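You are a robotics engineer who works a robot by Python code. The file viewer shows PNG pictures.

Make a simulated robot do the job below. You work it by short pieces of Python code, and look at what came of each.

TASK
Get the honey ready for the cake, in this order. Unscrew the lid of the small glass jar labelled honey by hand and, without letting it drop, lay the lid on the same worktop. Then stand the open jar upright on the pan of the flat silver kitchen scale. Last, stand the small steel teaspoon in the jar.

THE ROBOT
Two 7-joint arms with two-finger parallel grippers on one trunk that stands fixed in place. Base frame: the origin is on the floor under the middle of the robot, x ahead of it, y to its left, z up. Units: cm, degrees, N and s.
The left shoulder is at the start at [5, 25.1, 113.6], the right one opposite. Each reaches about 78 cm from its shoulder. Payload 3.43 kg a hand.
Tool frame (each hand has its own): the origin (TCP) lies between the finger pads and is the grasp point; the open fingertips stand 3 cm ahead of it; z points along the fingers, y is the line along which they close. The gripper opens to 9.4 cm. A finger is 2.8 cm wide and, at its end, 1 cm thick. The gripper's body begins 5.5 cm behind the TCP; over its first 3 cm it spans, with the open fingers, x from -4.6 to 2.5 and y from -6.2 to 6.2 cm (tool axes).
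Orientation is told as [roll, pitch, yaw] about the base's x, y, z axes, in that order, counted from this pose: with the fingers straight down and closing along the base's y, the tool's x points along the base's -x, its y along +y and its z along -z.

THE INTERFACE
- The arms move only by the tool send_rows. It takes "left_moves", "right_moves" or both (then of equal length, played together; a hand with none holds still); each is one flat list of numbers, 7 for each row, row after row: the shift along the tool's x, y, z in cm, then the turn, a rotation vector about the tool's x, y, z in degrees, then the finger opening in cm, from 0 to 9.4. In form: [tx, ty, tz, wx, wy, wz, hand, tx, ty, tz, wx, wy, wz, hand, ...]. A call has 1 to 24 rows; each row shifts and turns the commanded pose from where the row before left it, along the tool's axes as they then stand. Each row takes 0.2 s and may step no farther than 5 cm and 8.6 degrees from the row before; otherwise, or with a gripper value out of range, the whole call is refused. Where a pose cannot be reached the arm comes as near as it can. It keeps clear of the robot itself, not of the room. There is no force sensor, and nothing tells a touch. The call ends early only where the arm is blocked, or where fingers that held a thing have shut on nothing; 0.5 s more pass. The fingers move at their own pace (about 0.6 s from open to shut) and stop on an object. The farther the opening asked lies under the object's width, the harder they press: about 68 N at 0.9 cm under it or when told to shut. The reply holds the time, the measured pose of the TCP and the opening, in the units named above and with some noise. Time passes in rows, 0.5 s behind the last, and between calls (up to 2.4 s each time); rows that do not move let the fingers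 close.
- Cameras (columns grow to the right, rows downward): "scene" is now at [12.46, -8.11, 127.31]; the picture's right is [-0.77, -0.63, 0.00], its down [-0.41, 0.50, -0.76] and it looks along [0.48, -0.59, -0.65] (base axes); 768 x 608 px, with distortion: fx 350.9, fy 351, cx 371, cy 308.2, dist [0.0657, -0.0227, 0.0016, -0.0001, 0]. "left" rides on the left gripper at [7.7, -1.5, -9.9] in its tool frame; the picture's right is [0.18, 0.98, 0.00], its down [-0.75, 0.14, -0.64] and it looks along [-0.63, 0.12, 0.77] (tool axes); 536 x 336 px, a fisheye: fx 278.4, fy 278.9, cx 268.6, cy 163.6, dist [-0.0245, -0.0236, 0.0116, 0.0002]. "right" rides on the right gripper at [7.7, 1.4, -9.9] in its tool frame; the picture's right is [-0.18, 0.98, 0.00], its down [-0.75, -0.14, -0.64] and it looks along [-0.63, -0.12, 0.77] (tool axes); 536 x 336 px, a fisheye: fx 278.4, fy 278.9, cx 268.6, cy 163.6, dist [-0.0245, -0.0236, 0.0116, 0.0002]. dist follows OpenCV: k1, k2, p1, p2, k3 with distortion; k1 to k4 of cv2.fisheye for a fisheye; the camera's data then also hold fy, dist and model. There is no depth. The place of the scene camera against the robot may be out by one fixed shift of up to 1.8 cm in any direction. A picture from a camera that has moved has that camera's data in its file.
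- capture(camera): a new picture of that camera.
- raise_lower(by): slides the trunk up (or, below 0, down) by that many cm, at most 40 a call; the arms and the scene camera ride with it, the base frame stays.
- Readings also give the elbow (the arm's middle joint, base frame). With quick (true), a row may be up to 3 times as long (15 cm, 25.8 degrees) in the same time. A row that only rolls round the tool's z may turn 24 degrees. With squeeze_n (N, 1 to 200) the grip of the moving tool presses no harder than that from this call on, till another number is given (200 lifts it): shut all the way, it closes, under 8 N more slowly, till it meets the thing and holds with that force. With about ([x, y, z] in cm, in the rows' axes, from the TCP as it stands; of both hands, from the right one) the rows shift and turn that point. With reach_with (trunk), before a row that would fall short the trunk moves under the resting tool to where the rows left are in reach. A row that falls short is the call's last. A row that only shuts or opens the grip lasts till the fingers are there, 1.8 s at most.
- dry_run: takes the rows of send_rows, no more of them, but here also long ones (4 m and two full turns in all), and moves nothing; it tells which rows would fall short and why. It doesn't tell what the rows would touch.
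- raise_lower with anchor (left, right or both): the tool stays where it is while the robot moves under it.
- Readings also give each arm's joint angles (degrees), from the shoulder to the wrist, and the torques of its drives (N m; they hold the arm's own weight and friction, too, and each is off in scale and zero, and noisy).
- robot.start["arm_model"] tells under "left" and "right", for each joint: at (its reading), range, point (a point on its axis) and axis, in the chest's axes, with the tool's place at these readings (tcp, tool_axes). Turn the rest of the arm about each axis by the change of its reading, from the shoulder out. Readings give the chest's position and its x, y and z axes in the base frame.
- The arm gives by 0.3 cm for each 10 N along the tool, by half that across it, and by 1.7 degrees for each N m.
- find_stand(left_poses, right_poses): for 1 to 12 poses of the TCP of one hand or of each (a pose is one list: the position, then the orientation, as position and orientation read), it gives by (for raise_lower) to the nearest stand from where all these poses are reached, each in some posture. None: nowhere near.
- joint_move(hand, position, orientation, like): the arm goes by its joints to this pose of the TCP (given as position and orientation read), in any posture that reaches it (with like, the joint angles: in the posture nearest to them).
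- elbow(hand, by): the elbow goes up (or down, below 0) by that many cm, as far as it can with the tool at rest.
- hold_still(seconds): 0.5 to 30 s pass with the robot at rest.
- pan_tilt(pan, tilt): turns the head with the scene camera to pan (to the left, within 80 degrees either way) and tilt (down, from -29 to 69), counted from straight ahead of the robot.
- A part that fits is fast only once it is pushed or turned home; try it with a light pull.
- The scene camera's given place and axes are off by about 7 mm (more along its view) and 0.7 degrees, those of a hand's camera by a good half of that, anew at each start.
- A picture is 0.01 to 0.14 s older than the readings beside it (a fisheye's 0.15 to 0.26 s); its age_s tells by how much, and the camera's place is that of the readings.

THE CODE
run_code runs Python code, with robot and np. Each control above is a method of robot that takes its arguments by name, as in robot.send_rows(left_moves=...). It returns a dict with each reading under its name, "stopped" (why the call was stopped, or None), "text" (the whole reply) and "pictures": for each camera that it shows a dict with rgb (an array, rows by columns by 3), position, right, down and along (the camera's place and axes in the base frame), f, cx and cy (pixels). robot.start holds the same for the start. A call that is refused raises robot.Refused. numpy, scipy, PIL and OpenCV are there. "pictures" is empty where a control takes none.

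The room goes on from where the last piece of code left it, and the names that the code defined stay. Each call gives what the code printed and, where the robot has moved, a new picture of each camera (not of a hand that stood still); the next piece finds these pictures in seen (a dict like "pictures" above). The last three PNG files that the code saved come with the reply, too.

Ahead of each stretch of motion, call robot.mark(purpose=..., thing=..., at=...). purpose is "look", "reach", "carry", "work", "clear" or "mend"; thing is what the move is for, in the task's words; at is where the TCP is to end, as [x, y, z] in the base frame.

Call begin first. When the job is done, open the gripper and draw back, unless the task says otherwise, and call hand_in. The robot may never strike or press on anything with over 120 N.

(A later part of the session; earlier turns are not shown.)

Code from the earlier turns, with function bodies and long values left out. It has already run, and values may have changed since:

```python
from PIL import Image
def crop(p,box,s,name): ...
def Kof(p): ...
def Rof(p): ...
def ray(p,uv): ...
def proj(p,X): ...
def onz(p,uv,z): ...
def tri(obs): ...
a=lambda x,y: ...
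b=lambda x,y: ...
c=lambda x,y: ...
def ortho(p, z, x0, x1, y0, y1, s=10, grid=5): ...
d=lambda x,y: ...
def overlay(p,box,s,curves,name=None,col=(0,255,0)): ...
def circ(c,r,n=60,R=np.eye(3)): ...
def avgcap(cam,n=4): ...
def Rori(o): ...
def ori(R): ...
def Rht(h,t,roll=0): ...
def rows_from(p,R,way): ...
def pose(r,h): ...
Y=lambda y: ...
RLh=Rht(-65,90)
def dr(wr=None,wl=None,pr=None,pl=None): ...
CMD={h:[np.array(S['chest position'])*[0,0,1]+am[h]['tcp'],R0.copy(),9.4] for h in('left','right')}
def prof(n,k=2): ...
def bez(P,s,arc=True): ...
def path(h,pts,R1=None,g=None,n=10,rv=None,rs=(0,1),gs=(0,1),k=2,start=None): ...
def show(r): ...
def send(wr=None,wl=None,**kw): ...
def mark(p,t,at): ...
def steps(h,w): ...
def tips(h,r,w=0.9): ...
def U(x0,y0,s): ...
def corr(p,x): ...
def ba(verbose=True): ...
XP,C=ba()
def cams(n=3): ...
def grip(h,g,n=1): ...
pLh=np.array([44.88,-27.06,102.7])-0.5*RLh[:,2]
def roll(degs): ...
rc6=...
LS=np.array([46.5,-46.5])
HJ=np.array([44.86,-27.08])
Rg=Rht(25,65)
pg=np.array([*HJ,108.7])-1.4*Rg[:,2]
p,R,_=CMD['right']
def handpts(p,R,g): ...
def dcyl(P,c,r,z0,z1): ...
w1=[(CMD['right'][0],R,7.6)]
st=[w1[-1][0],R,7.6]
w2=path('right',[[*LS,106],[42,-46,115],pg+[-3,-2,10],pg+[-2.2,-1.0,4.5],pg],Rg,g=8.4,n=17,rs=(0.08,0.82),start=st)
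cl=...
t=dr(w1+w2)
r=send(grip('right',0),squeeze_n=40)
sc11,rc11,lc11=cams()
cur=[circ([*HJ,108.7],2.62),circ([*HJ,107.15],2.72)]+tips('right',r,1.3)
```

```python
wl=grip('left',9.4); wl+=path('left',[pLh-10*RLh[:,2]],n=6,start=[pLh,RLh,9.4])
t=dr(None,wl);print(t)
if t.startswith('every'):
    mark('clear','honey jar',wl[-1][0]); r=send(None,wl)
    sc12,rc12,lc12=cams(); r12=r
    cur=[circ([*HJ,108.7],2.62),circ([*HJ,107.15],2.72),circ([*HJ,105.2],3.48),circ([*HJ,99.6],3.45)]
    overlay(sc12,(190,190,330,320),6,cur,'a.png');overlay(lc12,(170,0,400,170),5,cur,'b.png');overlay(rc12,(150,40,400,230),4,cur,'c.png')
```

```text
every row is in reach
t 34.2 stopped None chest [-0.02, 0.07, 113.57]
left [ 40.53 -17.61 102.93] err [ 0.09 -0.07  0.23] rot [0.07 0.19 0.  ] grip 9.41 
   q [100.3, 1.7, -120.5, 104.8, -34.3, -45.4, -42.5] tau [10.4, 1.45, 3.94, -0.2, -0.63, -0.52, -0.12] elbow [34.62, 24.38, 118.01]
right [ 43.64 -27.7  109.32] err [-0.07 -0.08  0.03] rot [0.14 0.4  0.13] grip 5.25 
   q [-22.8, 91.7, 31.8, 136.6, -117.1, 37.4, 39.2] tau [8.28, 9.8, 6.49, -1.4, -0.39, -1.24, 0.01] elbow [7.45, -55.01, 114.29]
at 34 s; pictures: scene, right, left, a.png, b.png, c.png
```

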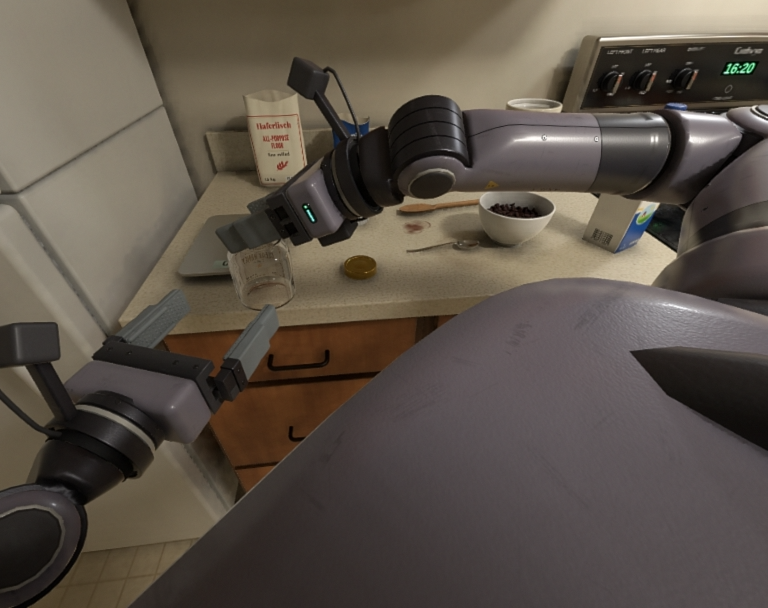

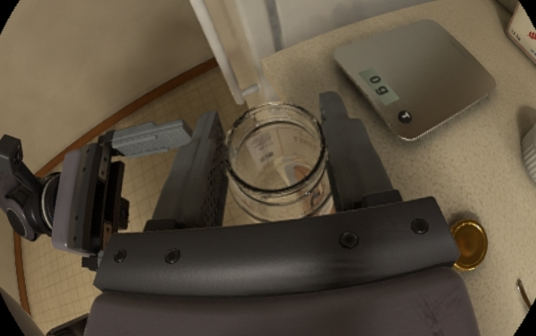

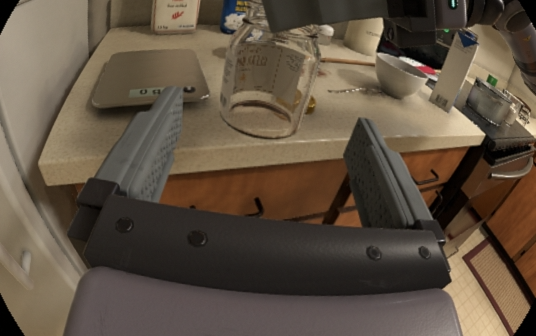

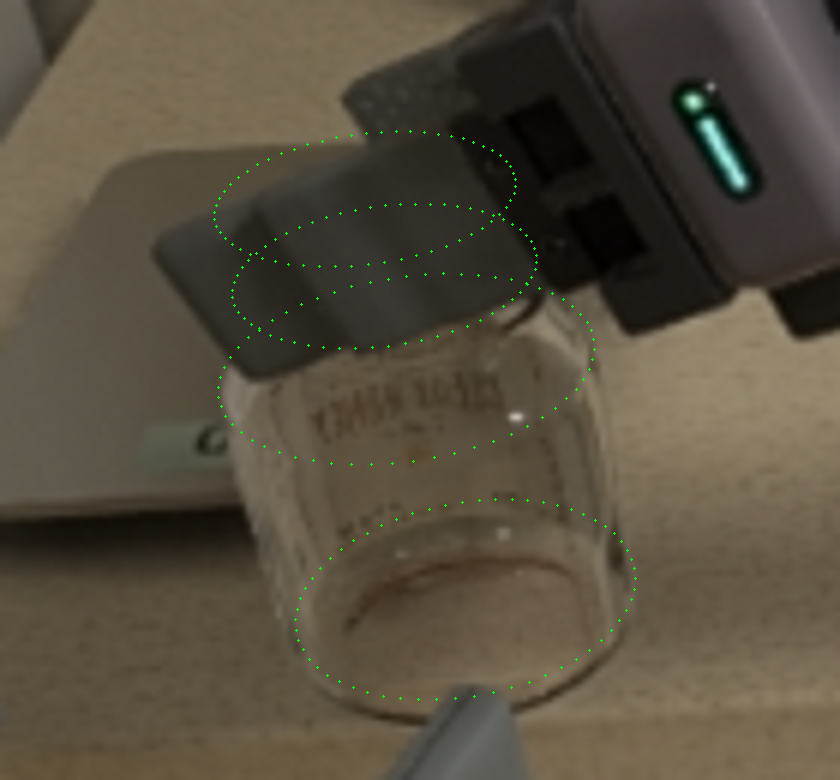

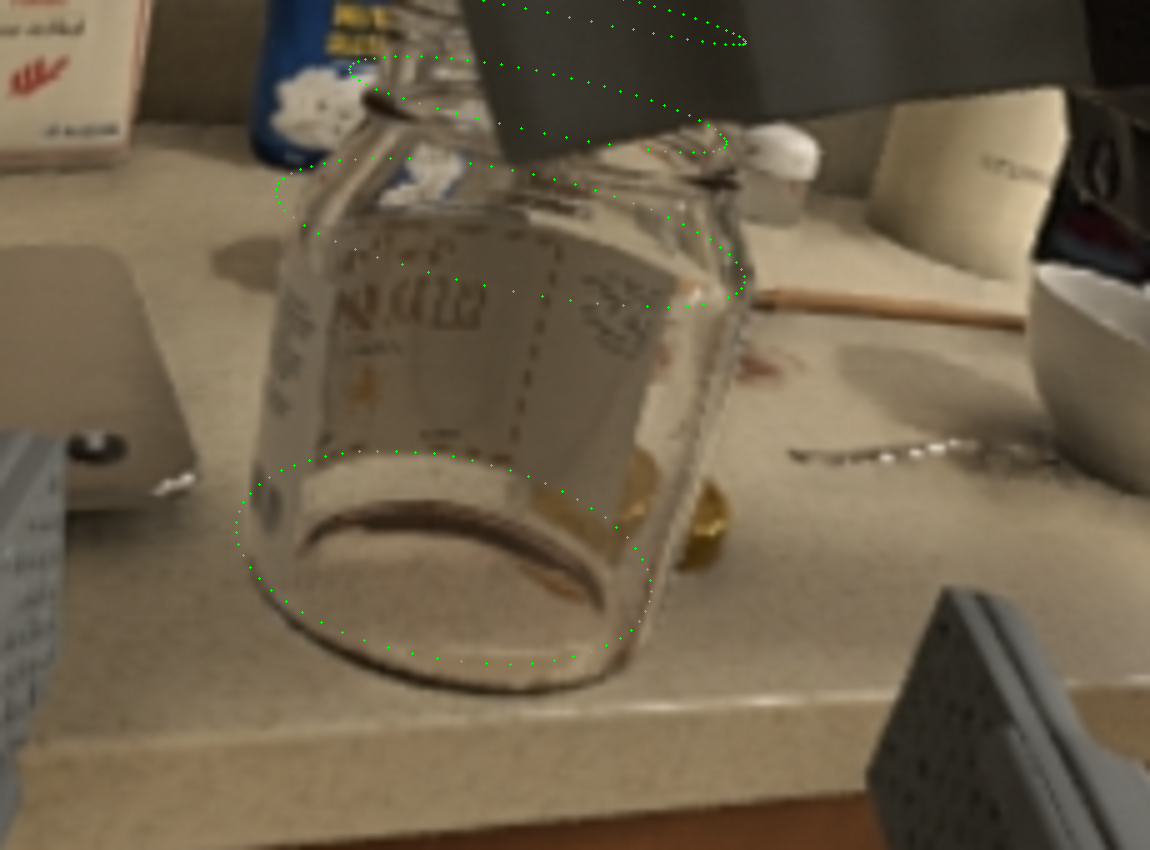

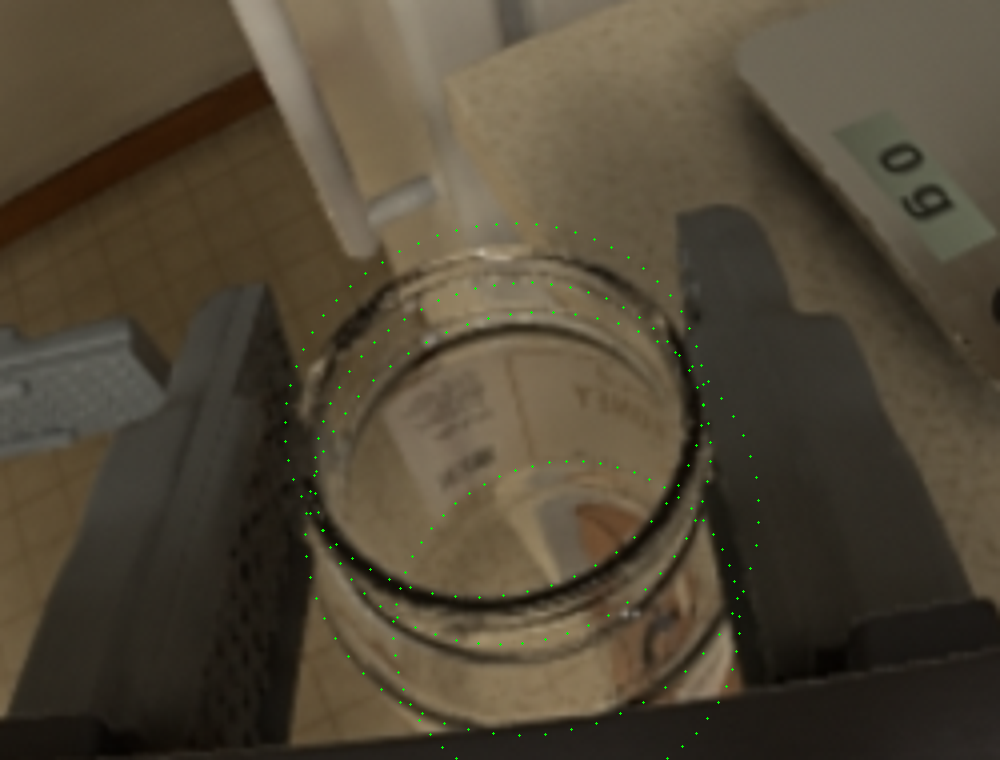

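```python
SC=np.array([69.8,-38.7]); Rs=Rht(-5,65); hz=np.array([np.cos(np.radians(-5)),np.sin(np.radians(-5))])
ps=np.array([*(SC-1.25*hz),104.4])
wr=path('right',[pg+[14,-8,0.5],ps+[0,0,6],ps+[0,0,3],ps],Rs,n=15,rs=(0,.85),k=3)
print(steps('right',wr));t=dr(wr+[(ps-[0,0,1],Rs,0)]);print(t)
if t.startswith('every'):
    mark('carry','open honey jar, to the scale',ps); r=send(wr)
    sc13,rc13,lc13=cams(); r13=r
    def jarm(c,zb): return [circ([*c,zb+9.45],2.62),circ([*c,zb+7.9],2.72),circ([*c,zb+5.95],3.48),circ([*c,zb+.4],3.45)]
    cur=jarm(SC,r['right_position'][2]-10.5)
    overlay(sc13,(170,160,320,290),6,cur,'a.png');overlay(lc13,(80,0,230,120),7,cur,'b.png');overlay(rc13,(150,40,400,230),4,cur,'c.png')
```

```text
(np.float64(2.504710675534089), np.float64(2.941176470588239))
every row is in reach
t 37.7 stopped None chest [-0.01, 0.07, 113.57]
left [ 40.55 -17.63 102.92] err [ 0.11 -0.09  0.22] rot [0.04 0.09 0.1 ] grip 9.41 
   q [100.3, 1.7, -120.5, 104.7, -34.3, -45.3, -42.5] tau [9.57, 1.42, 4.07, -0.86, -0.55, -0.52, -0.03] elbow [34.62, 24.14, 117.83]
right [ 68.59 -38.56 104.51] err [0.04 0.03 0.11] rot [-0.08  0.11 -0.08] grip 5.25 
   q [-65.1, 134.2, 46.6, 78.4, -139.9, 25.5, 83.3] tau [19.52, 3.48, 6.73, -3.85, -0.45, -0.3, -0.06] elbow [25.11, -45.72, 121.36]
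at 38 s; pictures: scene, right, a.png, b.png, c.png
```

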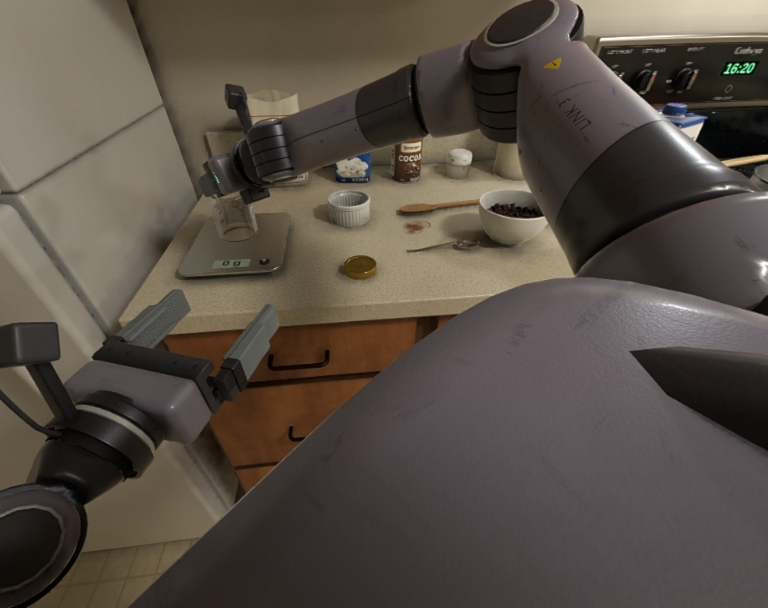

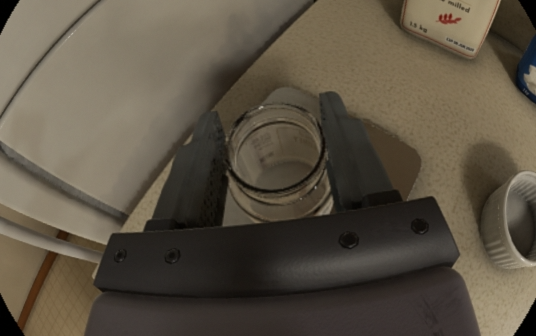

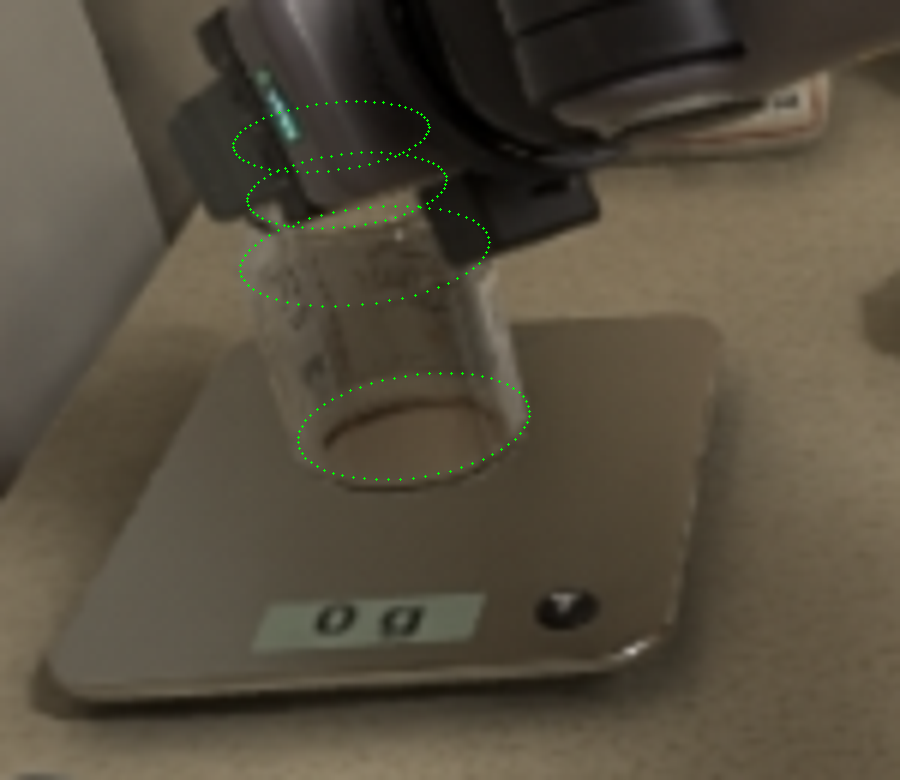

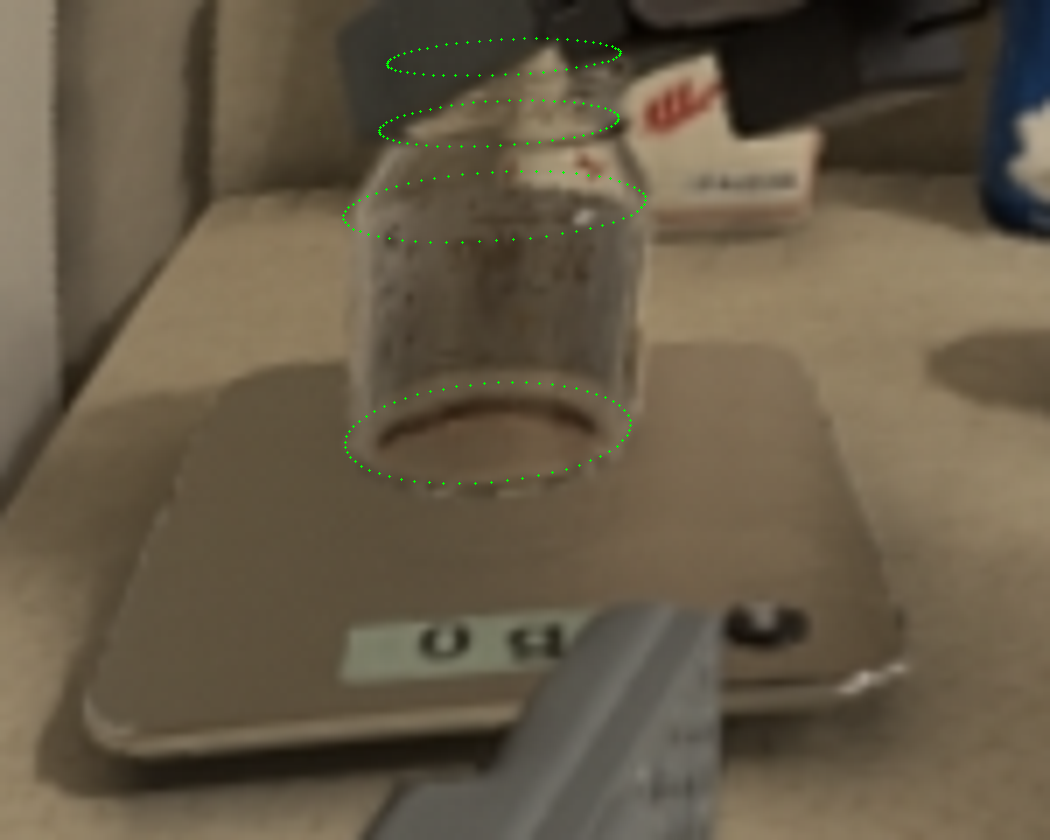

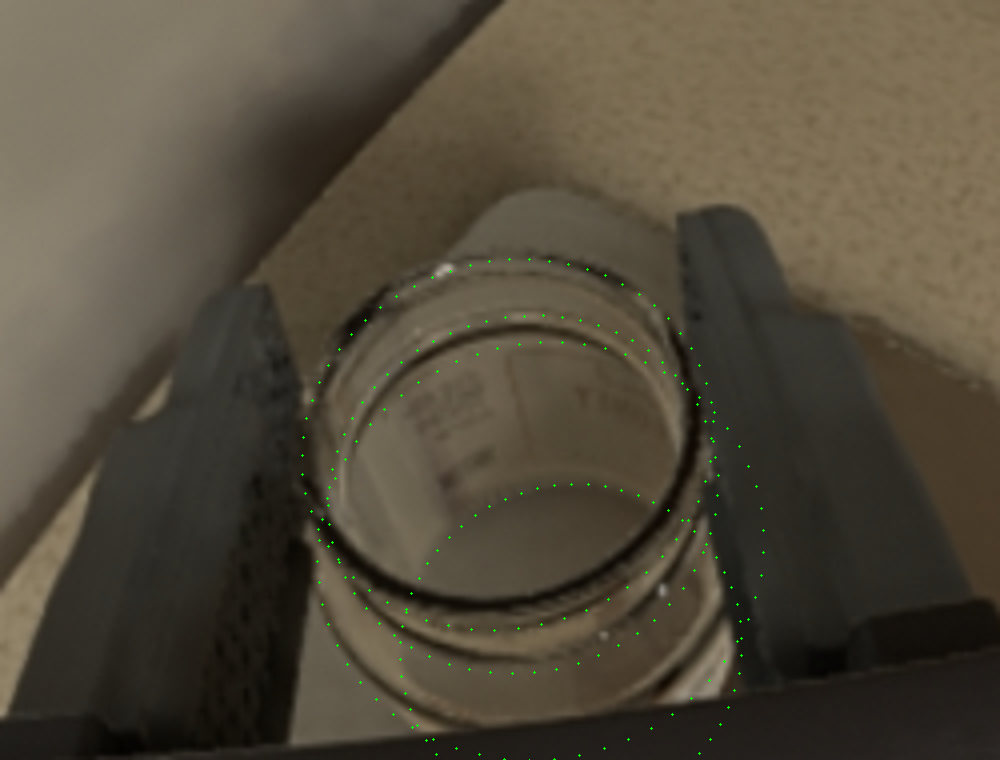

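```python
wr=path('right',[ps-[0,0,0.85]],n=3)
mark('carry','open honey jar, onto the scale',wr[-1][0]); r=send(wr)
sc14,rc14,lc14=cams(); r14=r
cur=jarm(SC,r['right_position'][2]-10.5)
Image.fromarray(np.hstack([overlay(sc14,(170,160,320,290),5,[]),overlay(lc14,(80,0,230,130),5,cur)])).save('a.png')
```

```text
t 38.7 stopped None chest [-0.05, 0.1, 113.58]
left [ 40.52 -17.6  102.94] err [ 0.08 -0.06  0.24] rot [0.  0.  0.1] grip 9.41 
   q [100.2, 1.7, -120.5, 104.7, -34.4, -45.3, -42.5] tau [9.79, 0.73, 3.99, -0.71, -0.53, -0.46, -0.06] elbow [34.62, 24.14, 117.83]
right [ 68.58 -38.42 103.95] err [0.03 0.17 0.4 ] rot [-0.06 -0.2   0.11] grip 5.25 
   q [-66.3, 133.8, 47.5, 78.4, -141.8, 25.6, 84.4] tau [14.89, 3.78, 5.26, -2.67, -0.2, 0.15, 0.03] elbow [25.34, -45.72, 120.84]
at 39 s; pictures: scene, right, left, a.png
```

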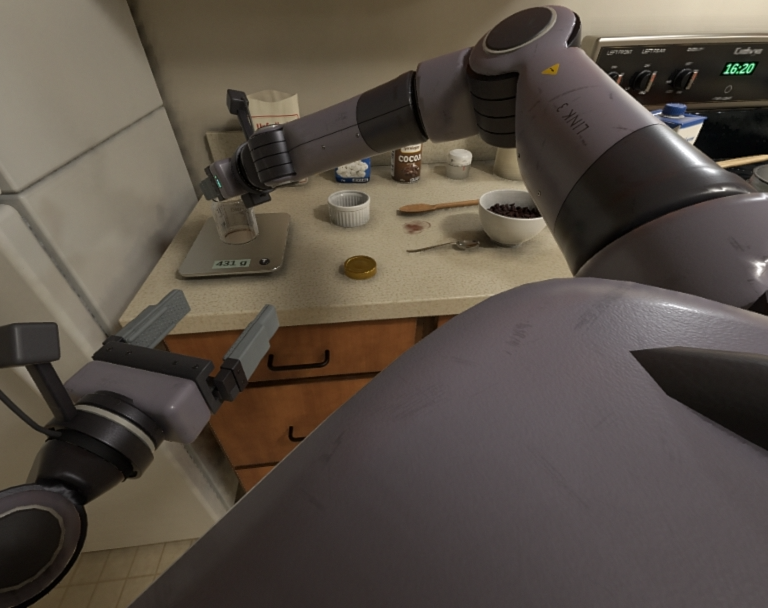

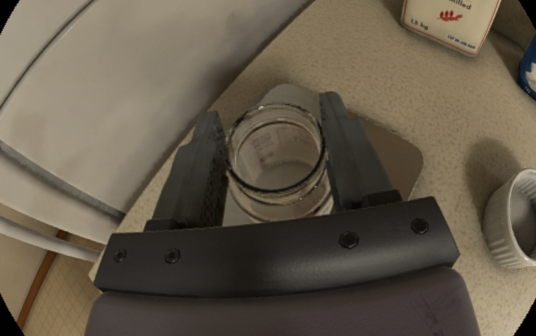

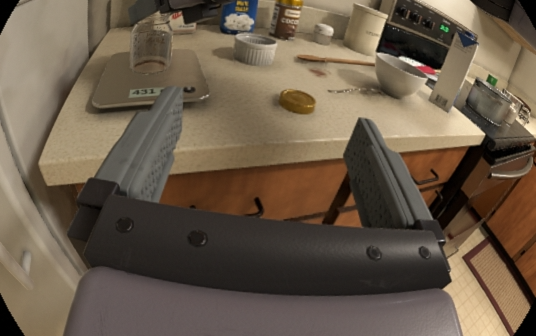

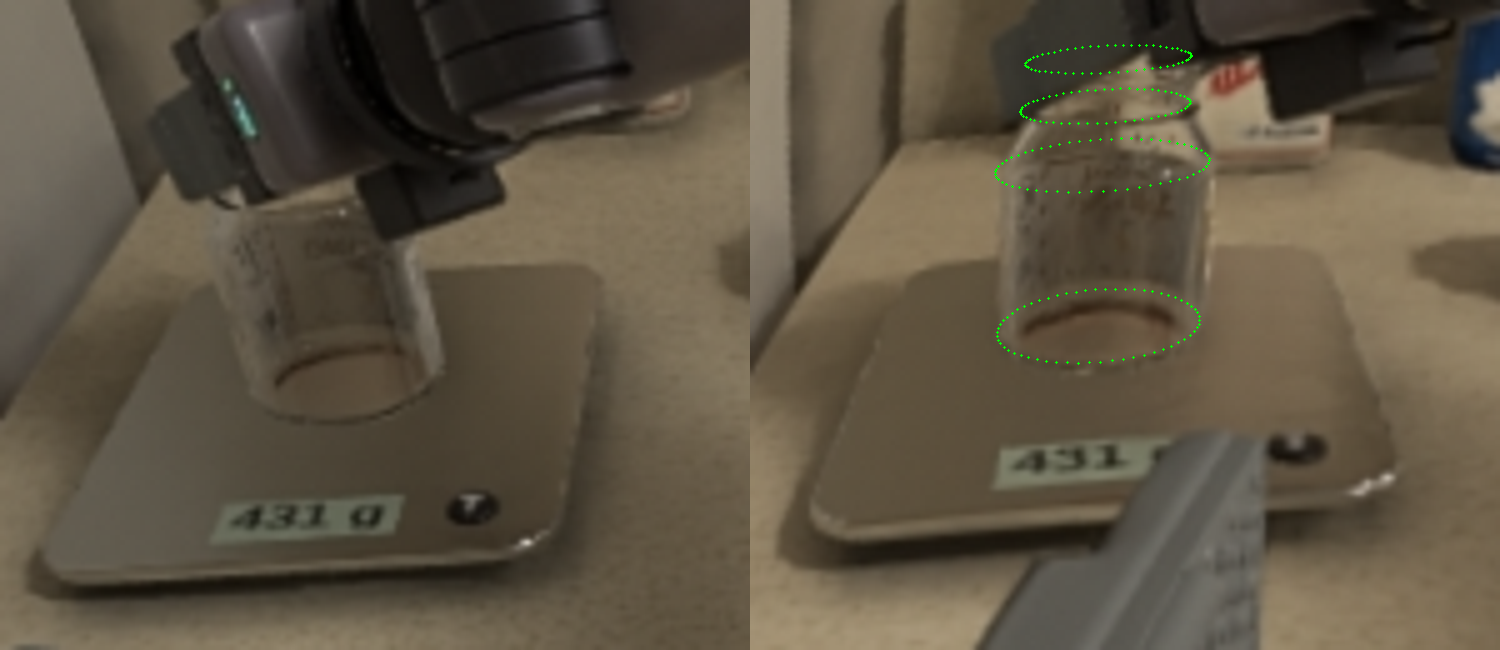

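```python
Image.fromarray(np.hstack([ortho(p,91.9,32,47,-69,-54,35,1) for p in(C['r0'],rc6,C['r1'])])).save('a.png')
crop(sc14,(395,225,495,265),14,'b.png');crop(lc14,(320,75,400,110),16,'c.png')
```

```text
at 39 s; pictures: a.png, b.png, c.png
```

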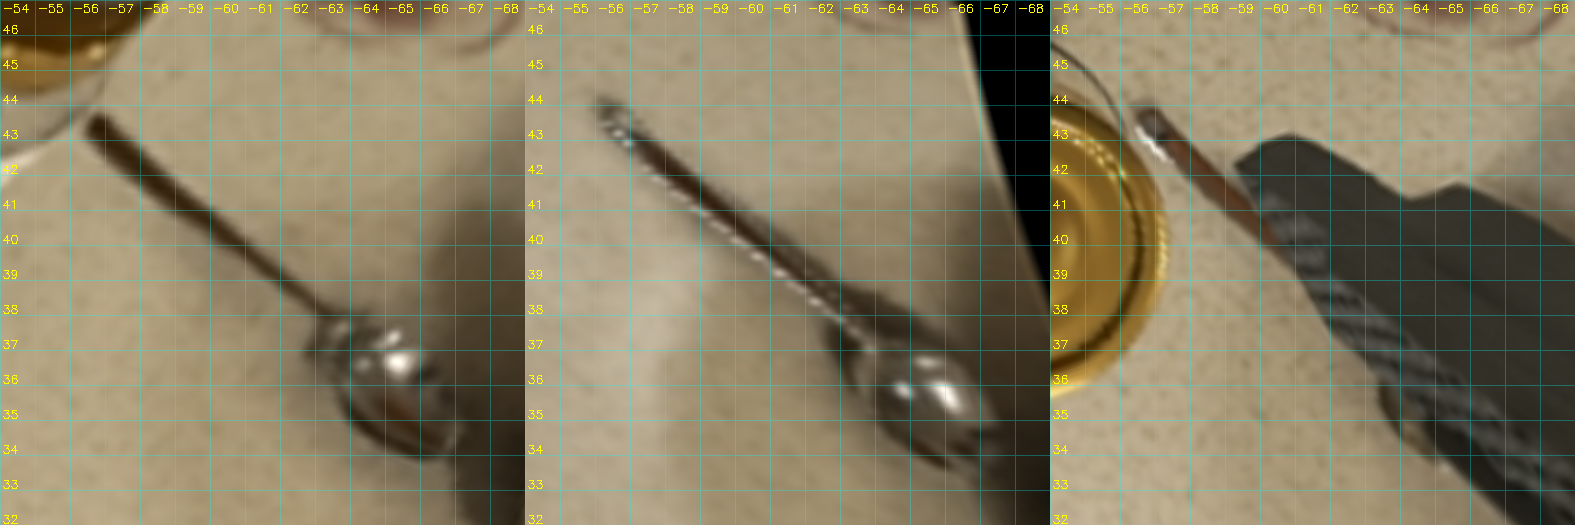

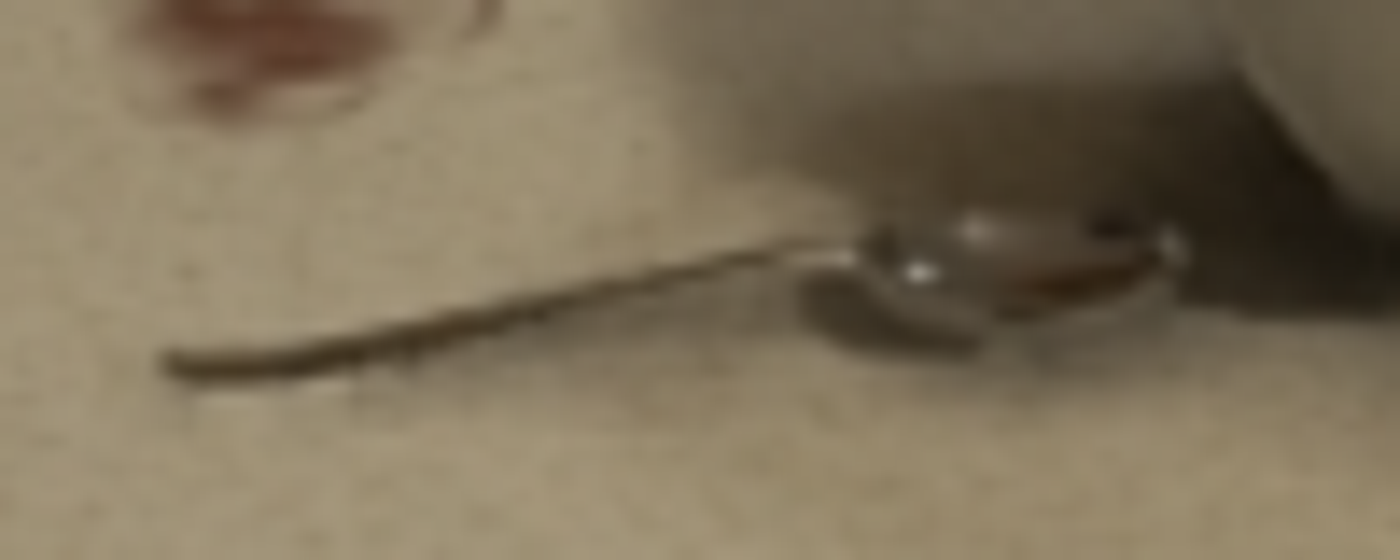

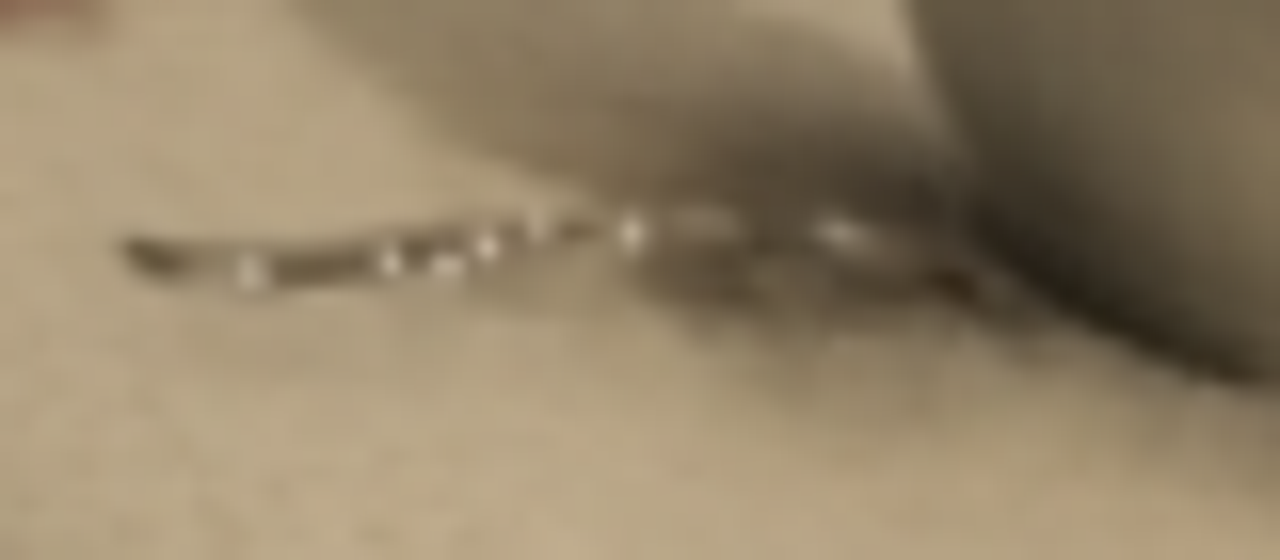

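```python
E=np.array([43.7,-56.55]);T=np.array([33.9,-66.7]);sd=(T-E)/np.linalg.norm(T-E); hd=np.degrees(np.arctan2(-sd[1],-sd[0]));print(hd)
G=E+2.6*sd; Rp=Rht(hd,0)
p,R,_=CMD['right']
w1=grip('right',8.2)
w2=path('right',[p+[-5,.4,7],p+[-14,-2,8],[*G,110],[*G,98.0]],Rp,g=3.6,n=19,rs=(0.1,.92),gs=(.3,.8),k=3,start=[p,R,8.2])
cl=[min(dcyl(handpts(*w),SC,2.75,93,102.9),dcyl(handpts(*w),SC,3.55,93,100.4),dcyl(handpts(*w),LS,2.9,91,93)) for w in w2]
print(np.round(cl,1),steps('right',w1+w2)); t=dr(w1+w2+[([*G,94.4],Rp,3)]);print(t)
if t.startswith('every') and min(cl)>.8:
    mark('clear','honey jar on the scale',p); r=send(w1)
    if r['right_grip_width']>7.6:
        mark('reach','steel teaspoon',w2[-1][0]); r=send(w2)
    sc15,rc15,lc15=cams(); r15=r
    Image.fromarray(ortho(rc15,91.7,35,47,-65,-53,70,1)).save('a.png')
    cur=jarm(SC,93.3)
    Image.fromarray(np.hstack([overlay(sc15,(170,160,320,290),5,cur),overlay(lc15,(80,0,230,130),5,cur)])).save('b.png')
```

```text
46.005086005254185
[ 1.3  1.3  1.7  3.2  5.2  7.3  9.1 11.2 13.4 12.4 11.8 11.1 10.5  9.9  9.2  8.8  8.4  8.1  7.9] (np.float64(2.6035818055329254), np.float64(6.162870786001487))
every row is in reach
t 39.5 stopped None chest [-0.04, 0.08, 113.57]
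left [ 40.52 -17.62 102.93] err [ 0.08 -0.08  0.23] rot [-0.   0.   0.1] grip 9.41 
   q [100.3, 1.7, -120.5, 104.7, -34.3, -45.3, -42.5] tau [10.32, 1.03, 3.95, -0.72, -0.54, -0.49, -0.03] elbow [34.62, 24.14, 117.83]
right [ 68.65 -38.54 103.67] err [0.1  0.05 0.12] rot [-0.06 -0.2   0.21] grip 8.24 
   q [-66.8, 133.7, 47.8, 78.5, -142.6, 25.7, 84.9] tau [17.5, 3.03, 6.38, -3.09, -0.33, -0.08, -0.01] elbow [25.55, -45.45, 120.9]
t 43.8 stopped None chest [-0.03, 0.08, 113.57]
left [ 40.53 -17.62 102.93] err [ 0.09 -0.08  0.23] rot [-0.  0. -0.] grip 9.41 
   q [100.2, 1.7, -120.5, 104.7, -34.3, -45.3, -42.5] tau [9.64, 0.99, 3.99, -0.76, -0.56, -0.5, -0.06] elbow [34.62, 24.14, 117.83]
right [ 41.94 -58.31  98.  ] err [0.05 0.11 0.  ] rot [0.14 0.14 0.09] grip 3.71 
   q [-38.9, 113.1, 22.0, 71.5, -66.4, 78.6, -55.0] tau [12.11, 11.32, 5.51, -2.66, 0.05, 0.0, -0.03] elbow [14.22, -52.18, 122.13]
at 44 s; pictures: scene, right, left, a.png, b.png
```

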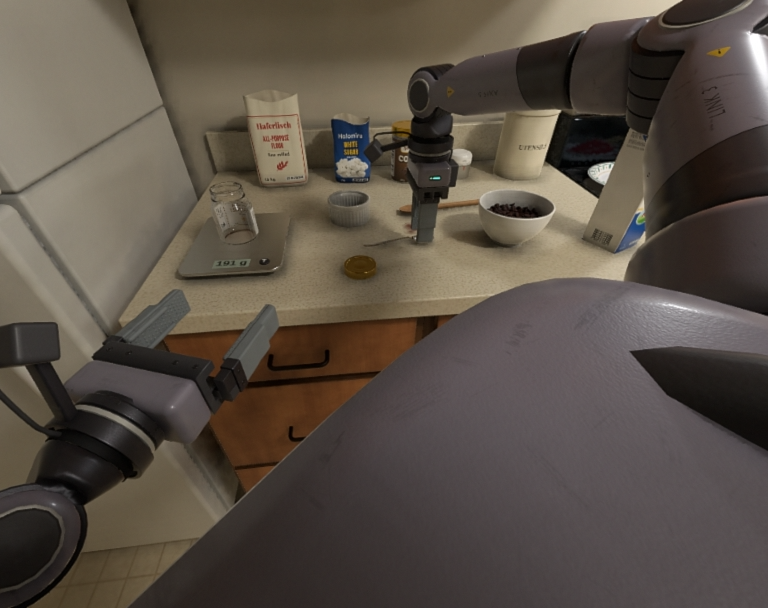

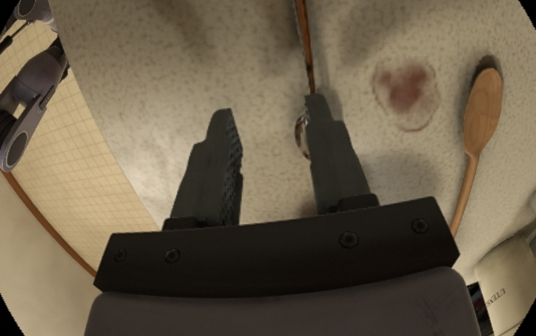

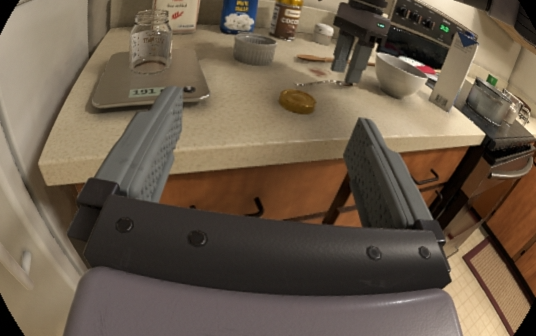

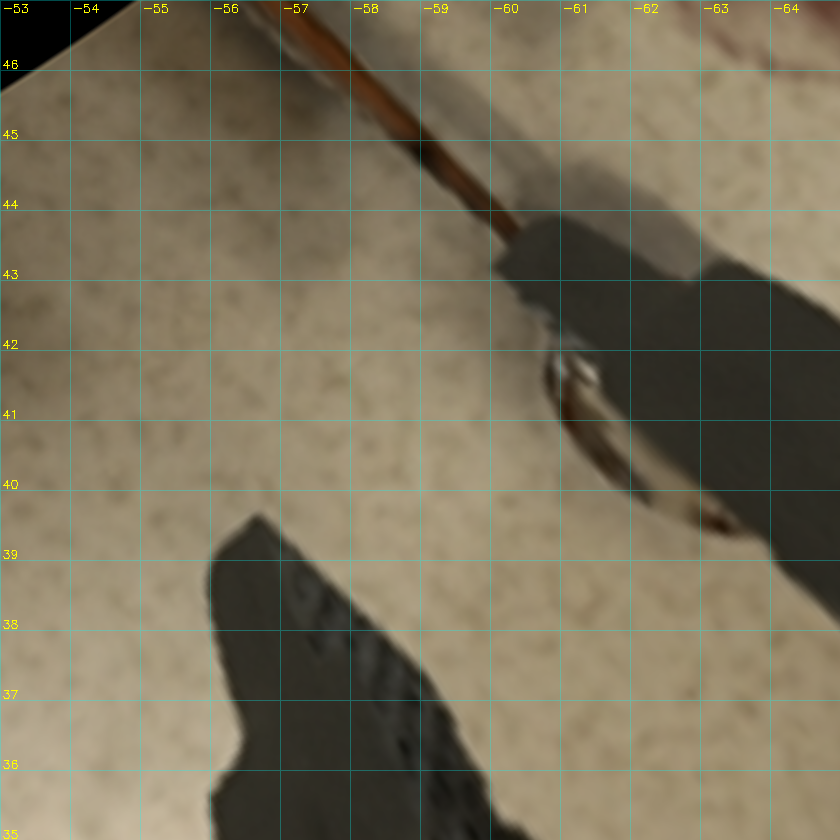

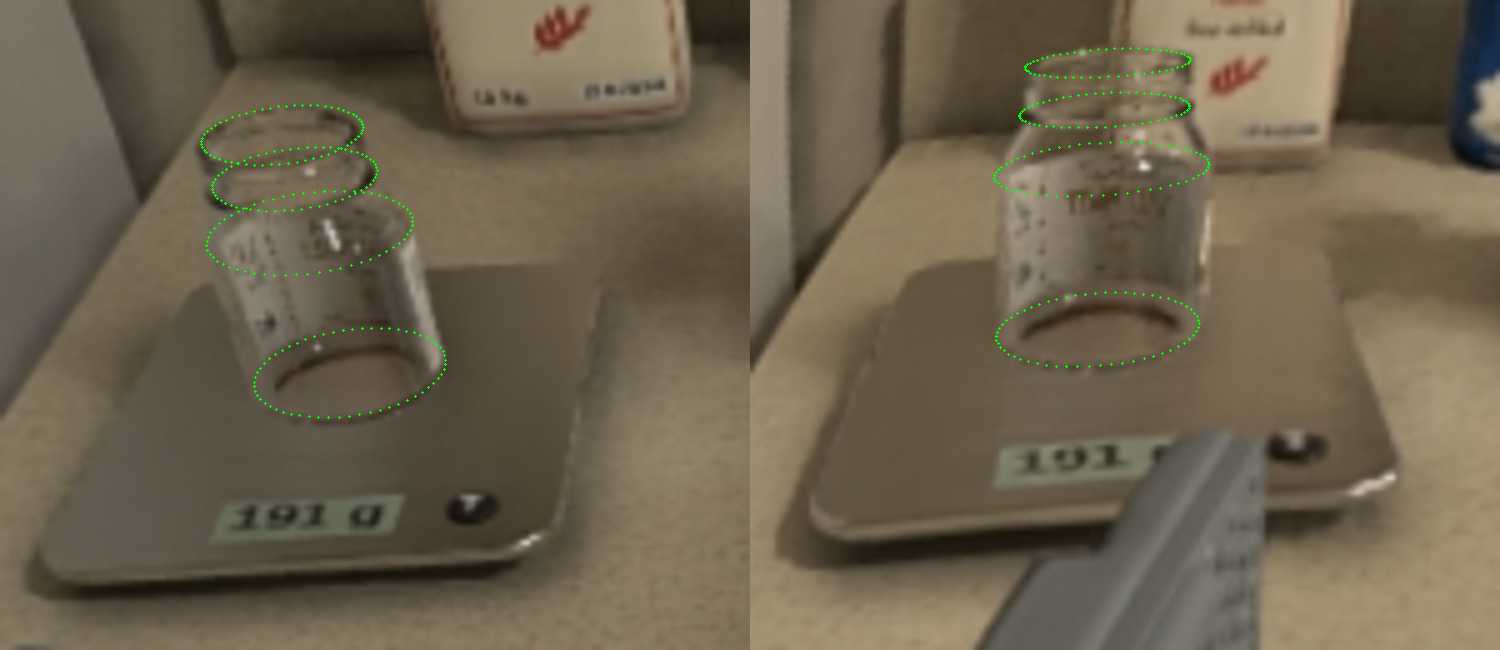

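```python
sc16,rc16,lc16=cams(4)
print([np.abs(a['rgb'].astype(int)-b['rgb']).mean() for a,b in((sc15,sc16),(rc15,rc16))])
Image.fromarray(np.hstack([ortho(p,91.7,37,52,-66,-51,35,1) for p in(rc16,sc16,lc16)])).save('a.png')
Image.fromarray(np.vstack([overlay(p,(320,180,560,290),5,[]) for p in(sc14,sc16)])).save('b.png')
Image.fromarray(np.vstack([overlay(p,(270,55,420,120),8,[]) for p in(lc14,lc16)])).save('c.png')
```

```text
[np.float64(0.4669660601699561), np.float64(3.0509876214167257)]
at 44 s; pictures: a.png, b.png, c.png
```

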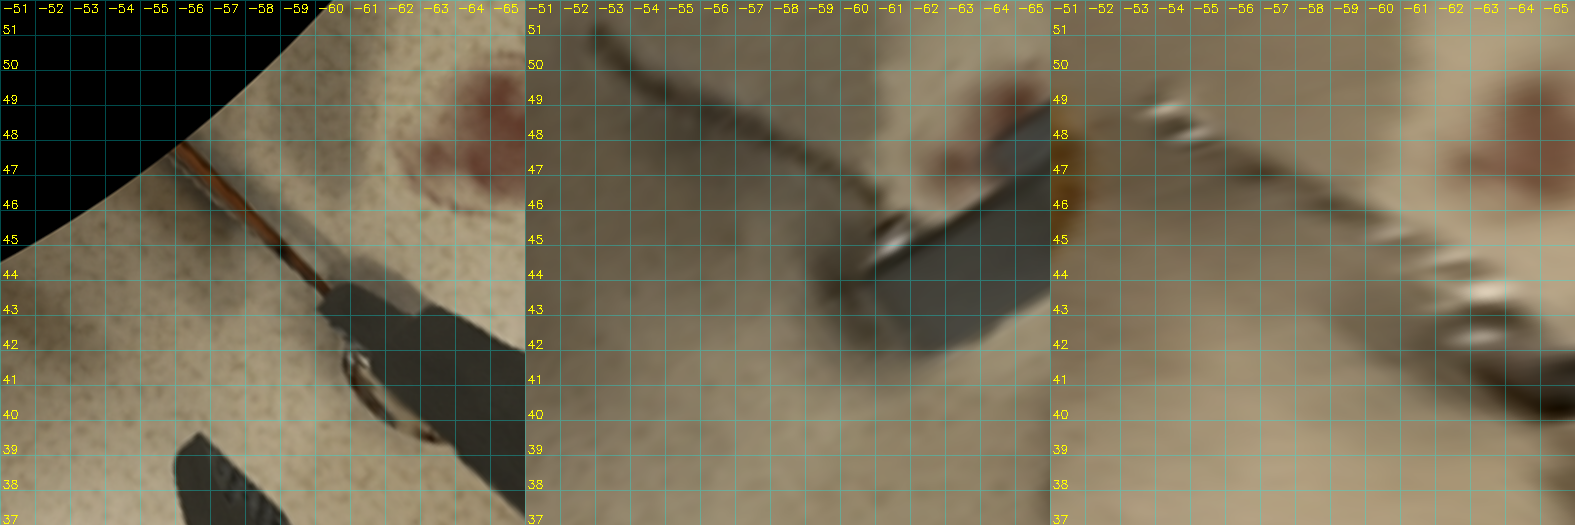

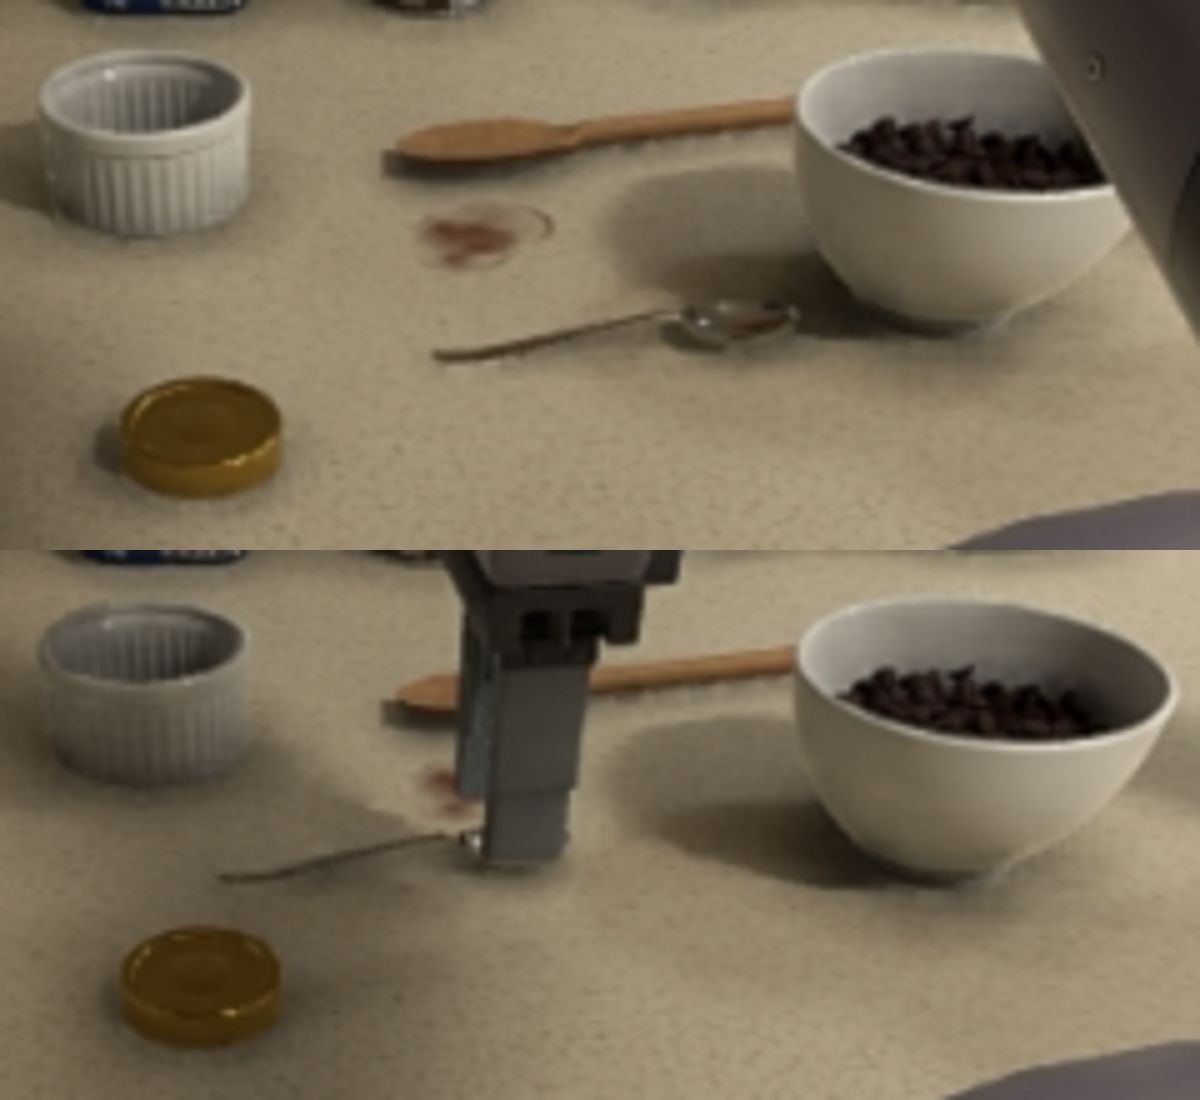

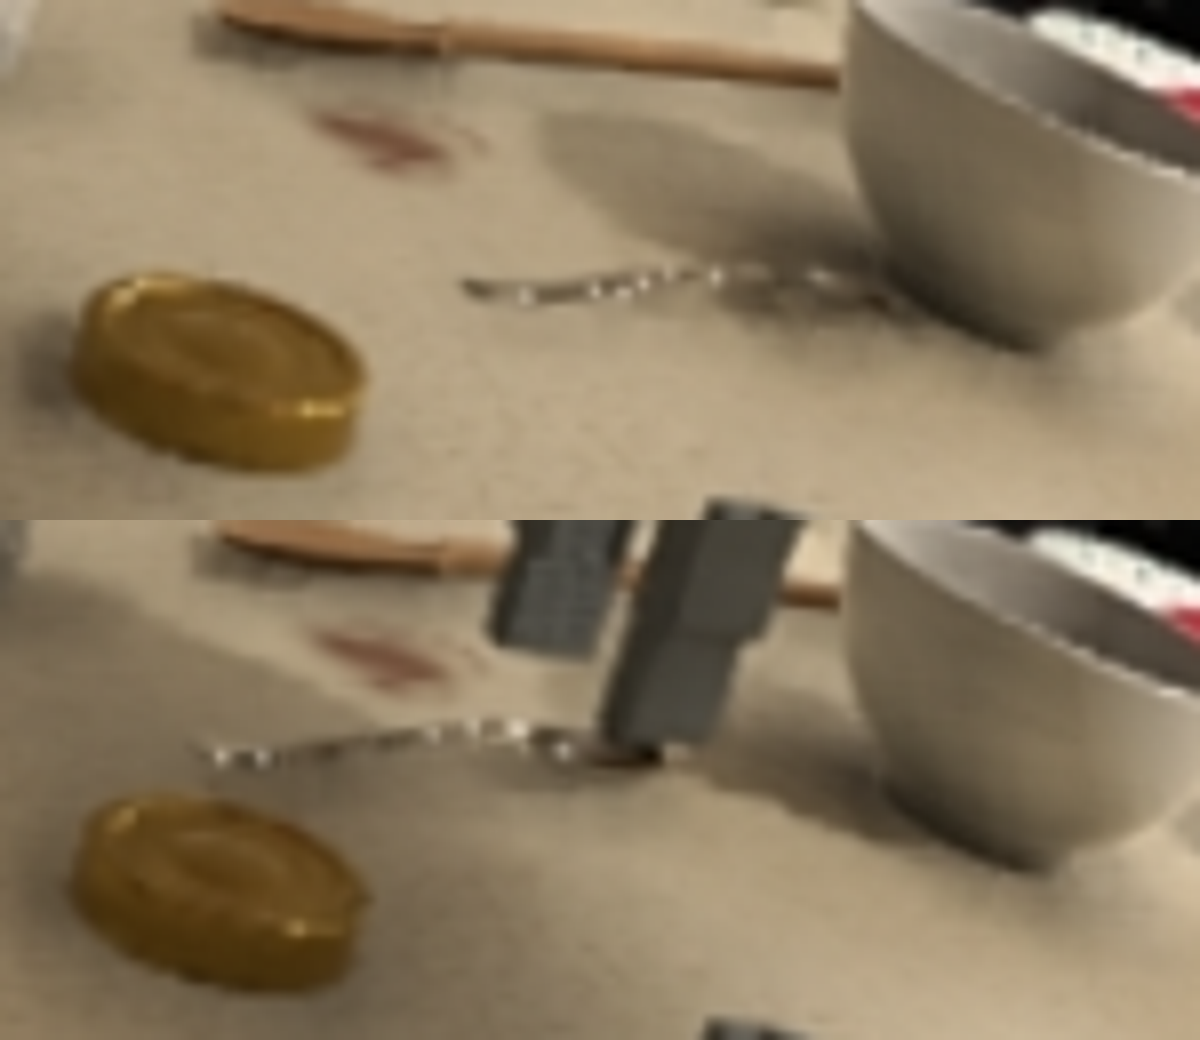

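```python
u=U(320,180,5)
e0=onz(sc14,u(433,356),91.85);e1=onz(sc16,u(219,328),91.85);print(e0,e1)
A=np.array([47.8,-56.3]);sd=np.array([43.6,-60.3])-A;sd/=np.linalg.norm(sd)
E2=E+(e1-e0)[:2];print(E2);E2=A+sd*((E2-A)@sd);G=E2+2.5*sd;print(E2,G)
wr=path('right',[[*G,98.3],[*G,97.5],[*G,95.0]],g=3.0,n=8)
t=dr(wr);print(t)
if t.startswith('every'):
    mark('reach','steel teaspoon',wr[-1][0]); r=send(wr)
    sc17,rc17,lc17=cams(); r17=r
    Image.fromarray(ortho(rc17,91.7,38,54,-66,-50,55,1)).save('a.png')
    Image.fromarray(np.vstack([overlay(sc17,(330,215,450,275),10,[]),overlay(lc17,(270,55,390,115),10,[])])).save('b.png')
```

```text
[ 43.48 -56.32  91.85] [ 51.05 -52.78  91.85]
[ 51.26 -53.02]
[ 51.26 -53.01] [ 49.45 -54.73]
every row is in reach
t 46.1 stopped None chest [-0.03, 0.08, 113.57]
left [ 40.53 -17.62 102.94] err [ 0.09 -0.08  0.24] rot [-0.  0.  0.] grip 9.41 
   q [100.2, 1.7, -120.5, 104.7, -34.3, -45.3, -42.5] tau [9.8, 1.14, 3.97, -0.76, -0.57, -0.48, -0.01] elbow [34.62, 24.14, 117.83]
right [ 49.37 -54.66  94.97] err [-0.08  0.07 -0.03] rot [-0.14 -0.14  0.09] grip 3.02 
   q [-59.7, 127.8, 29.5, 57.6, -54.2, 72.4, -56.3] tau [16.05, 6.67, 4.04, -3.92, 0.06, -0.03, -0.02] elbow [22.19, -47.72, 121.75]
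at 46 s; pictures: scene, right, left, a.png, b.png
```

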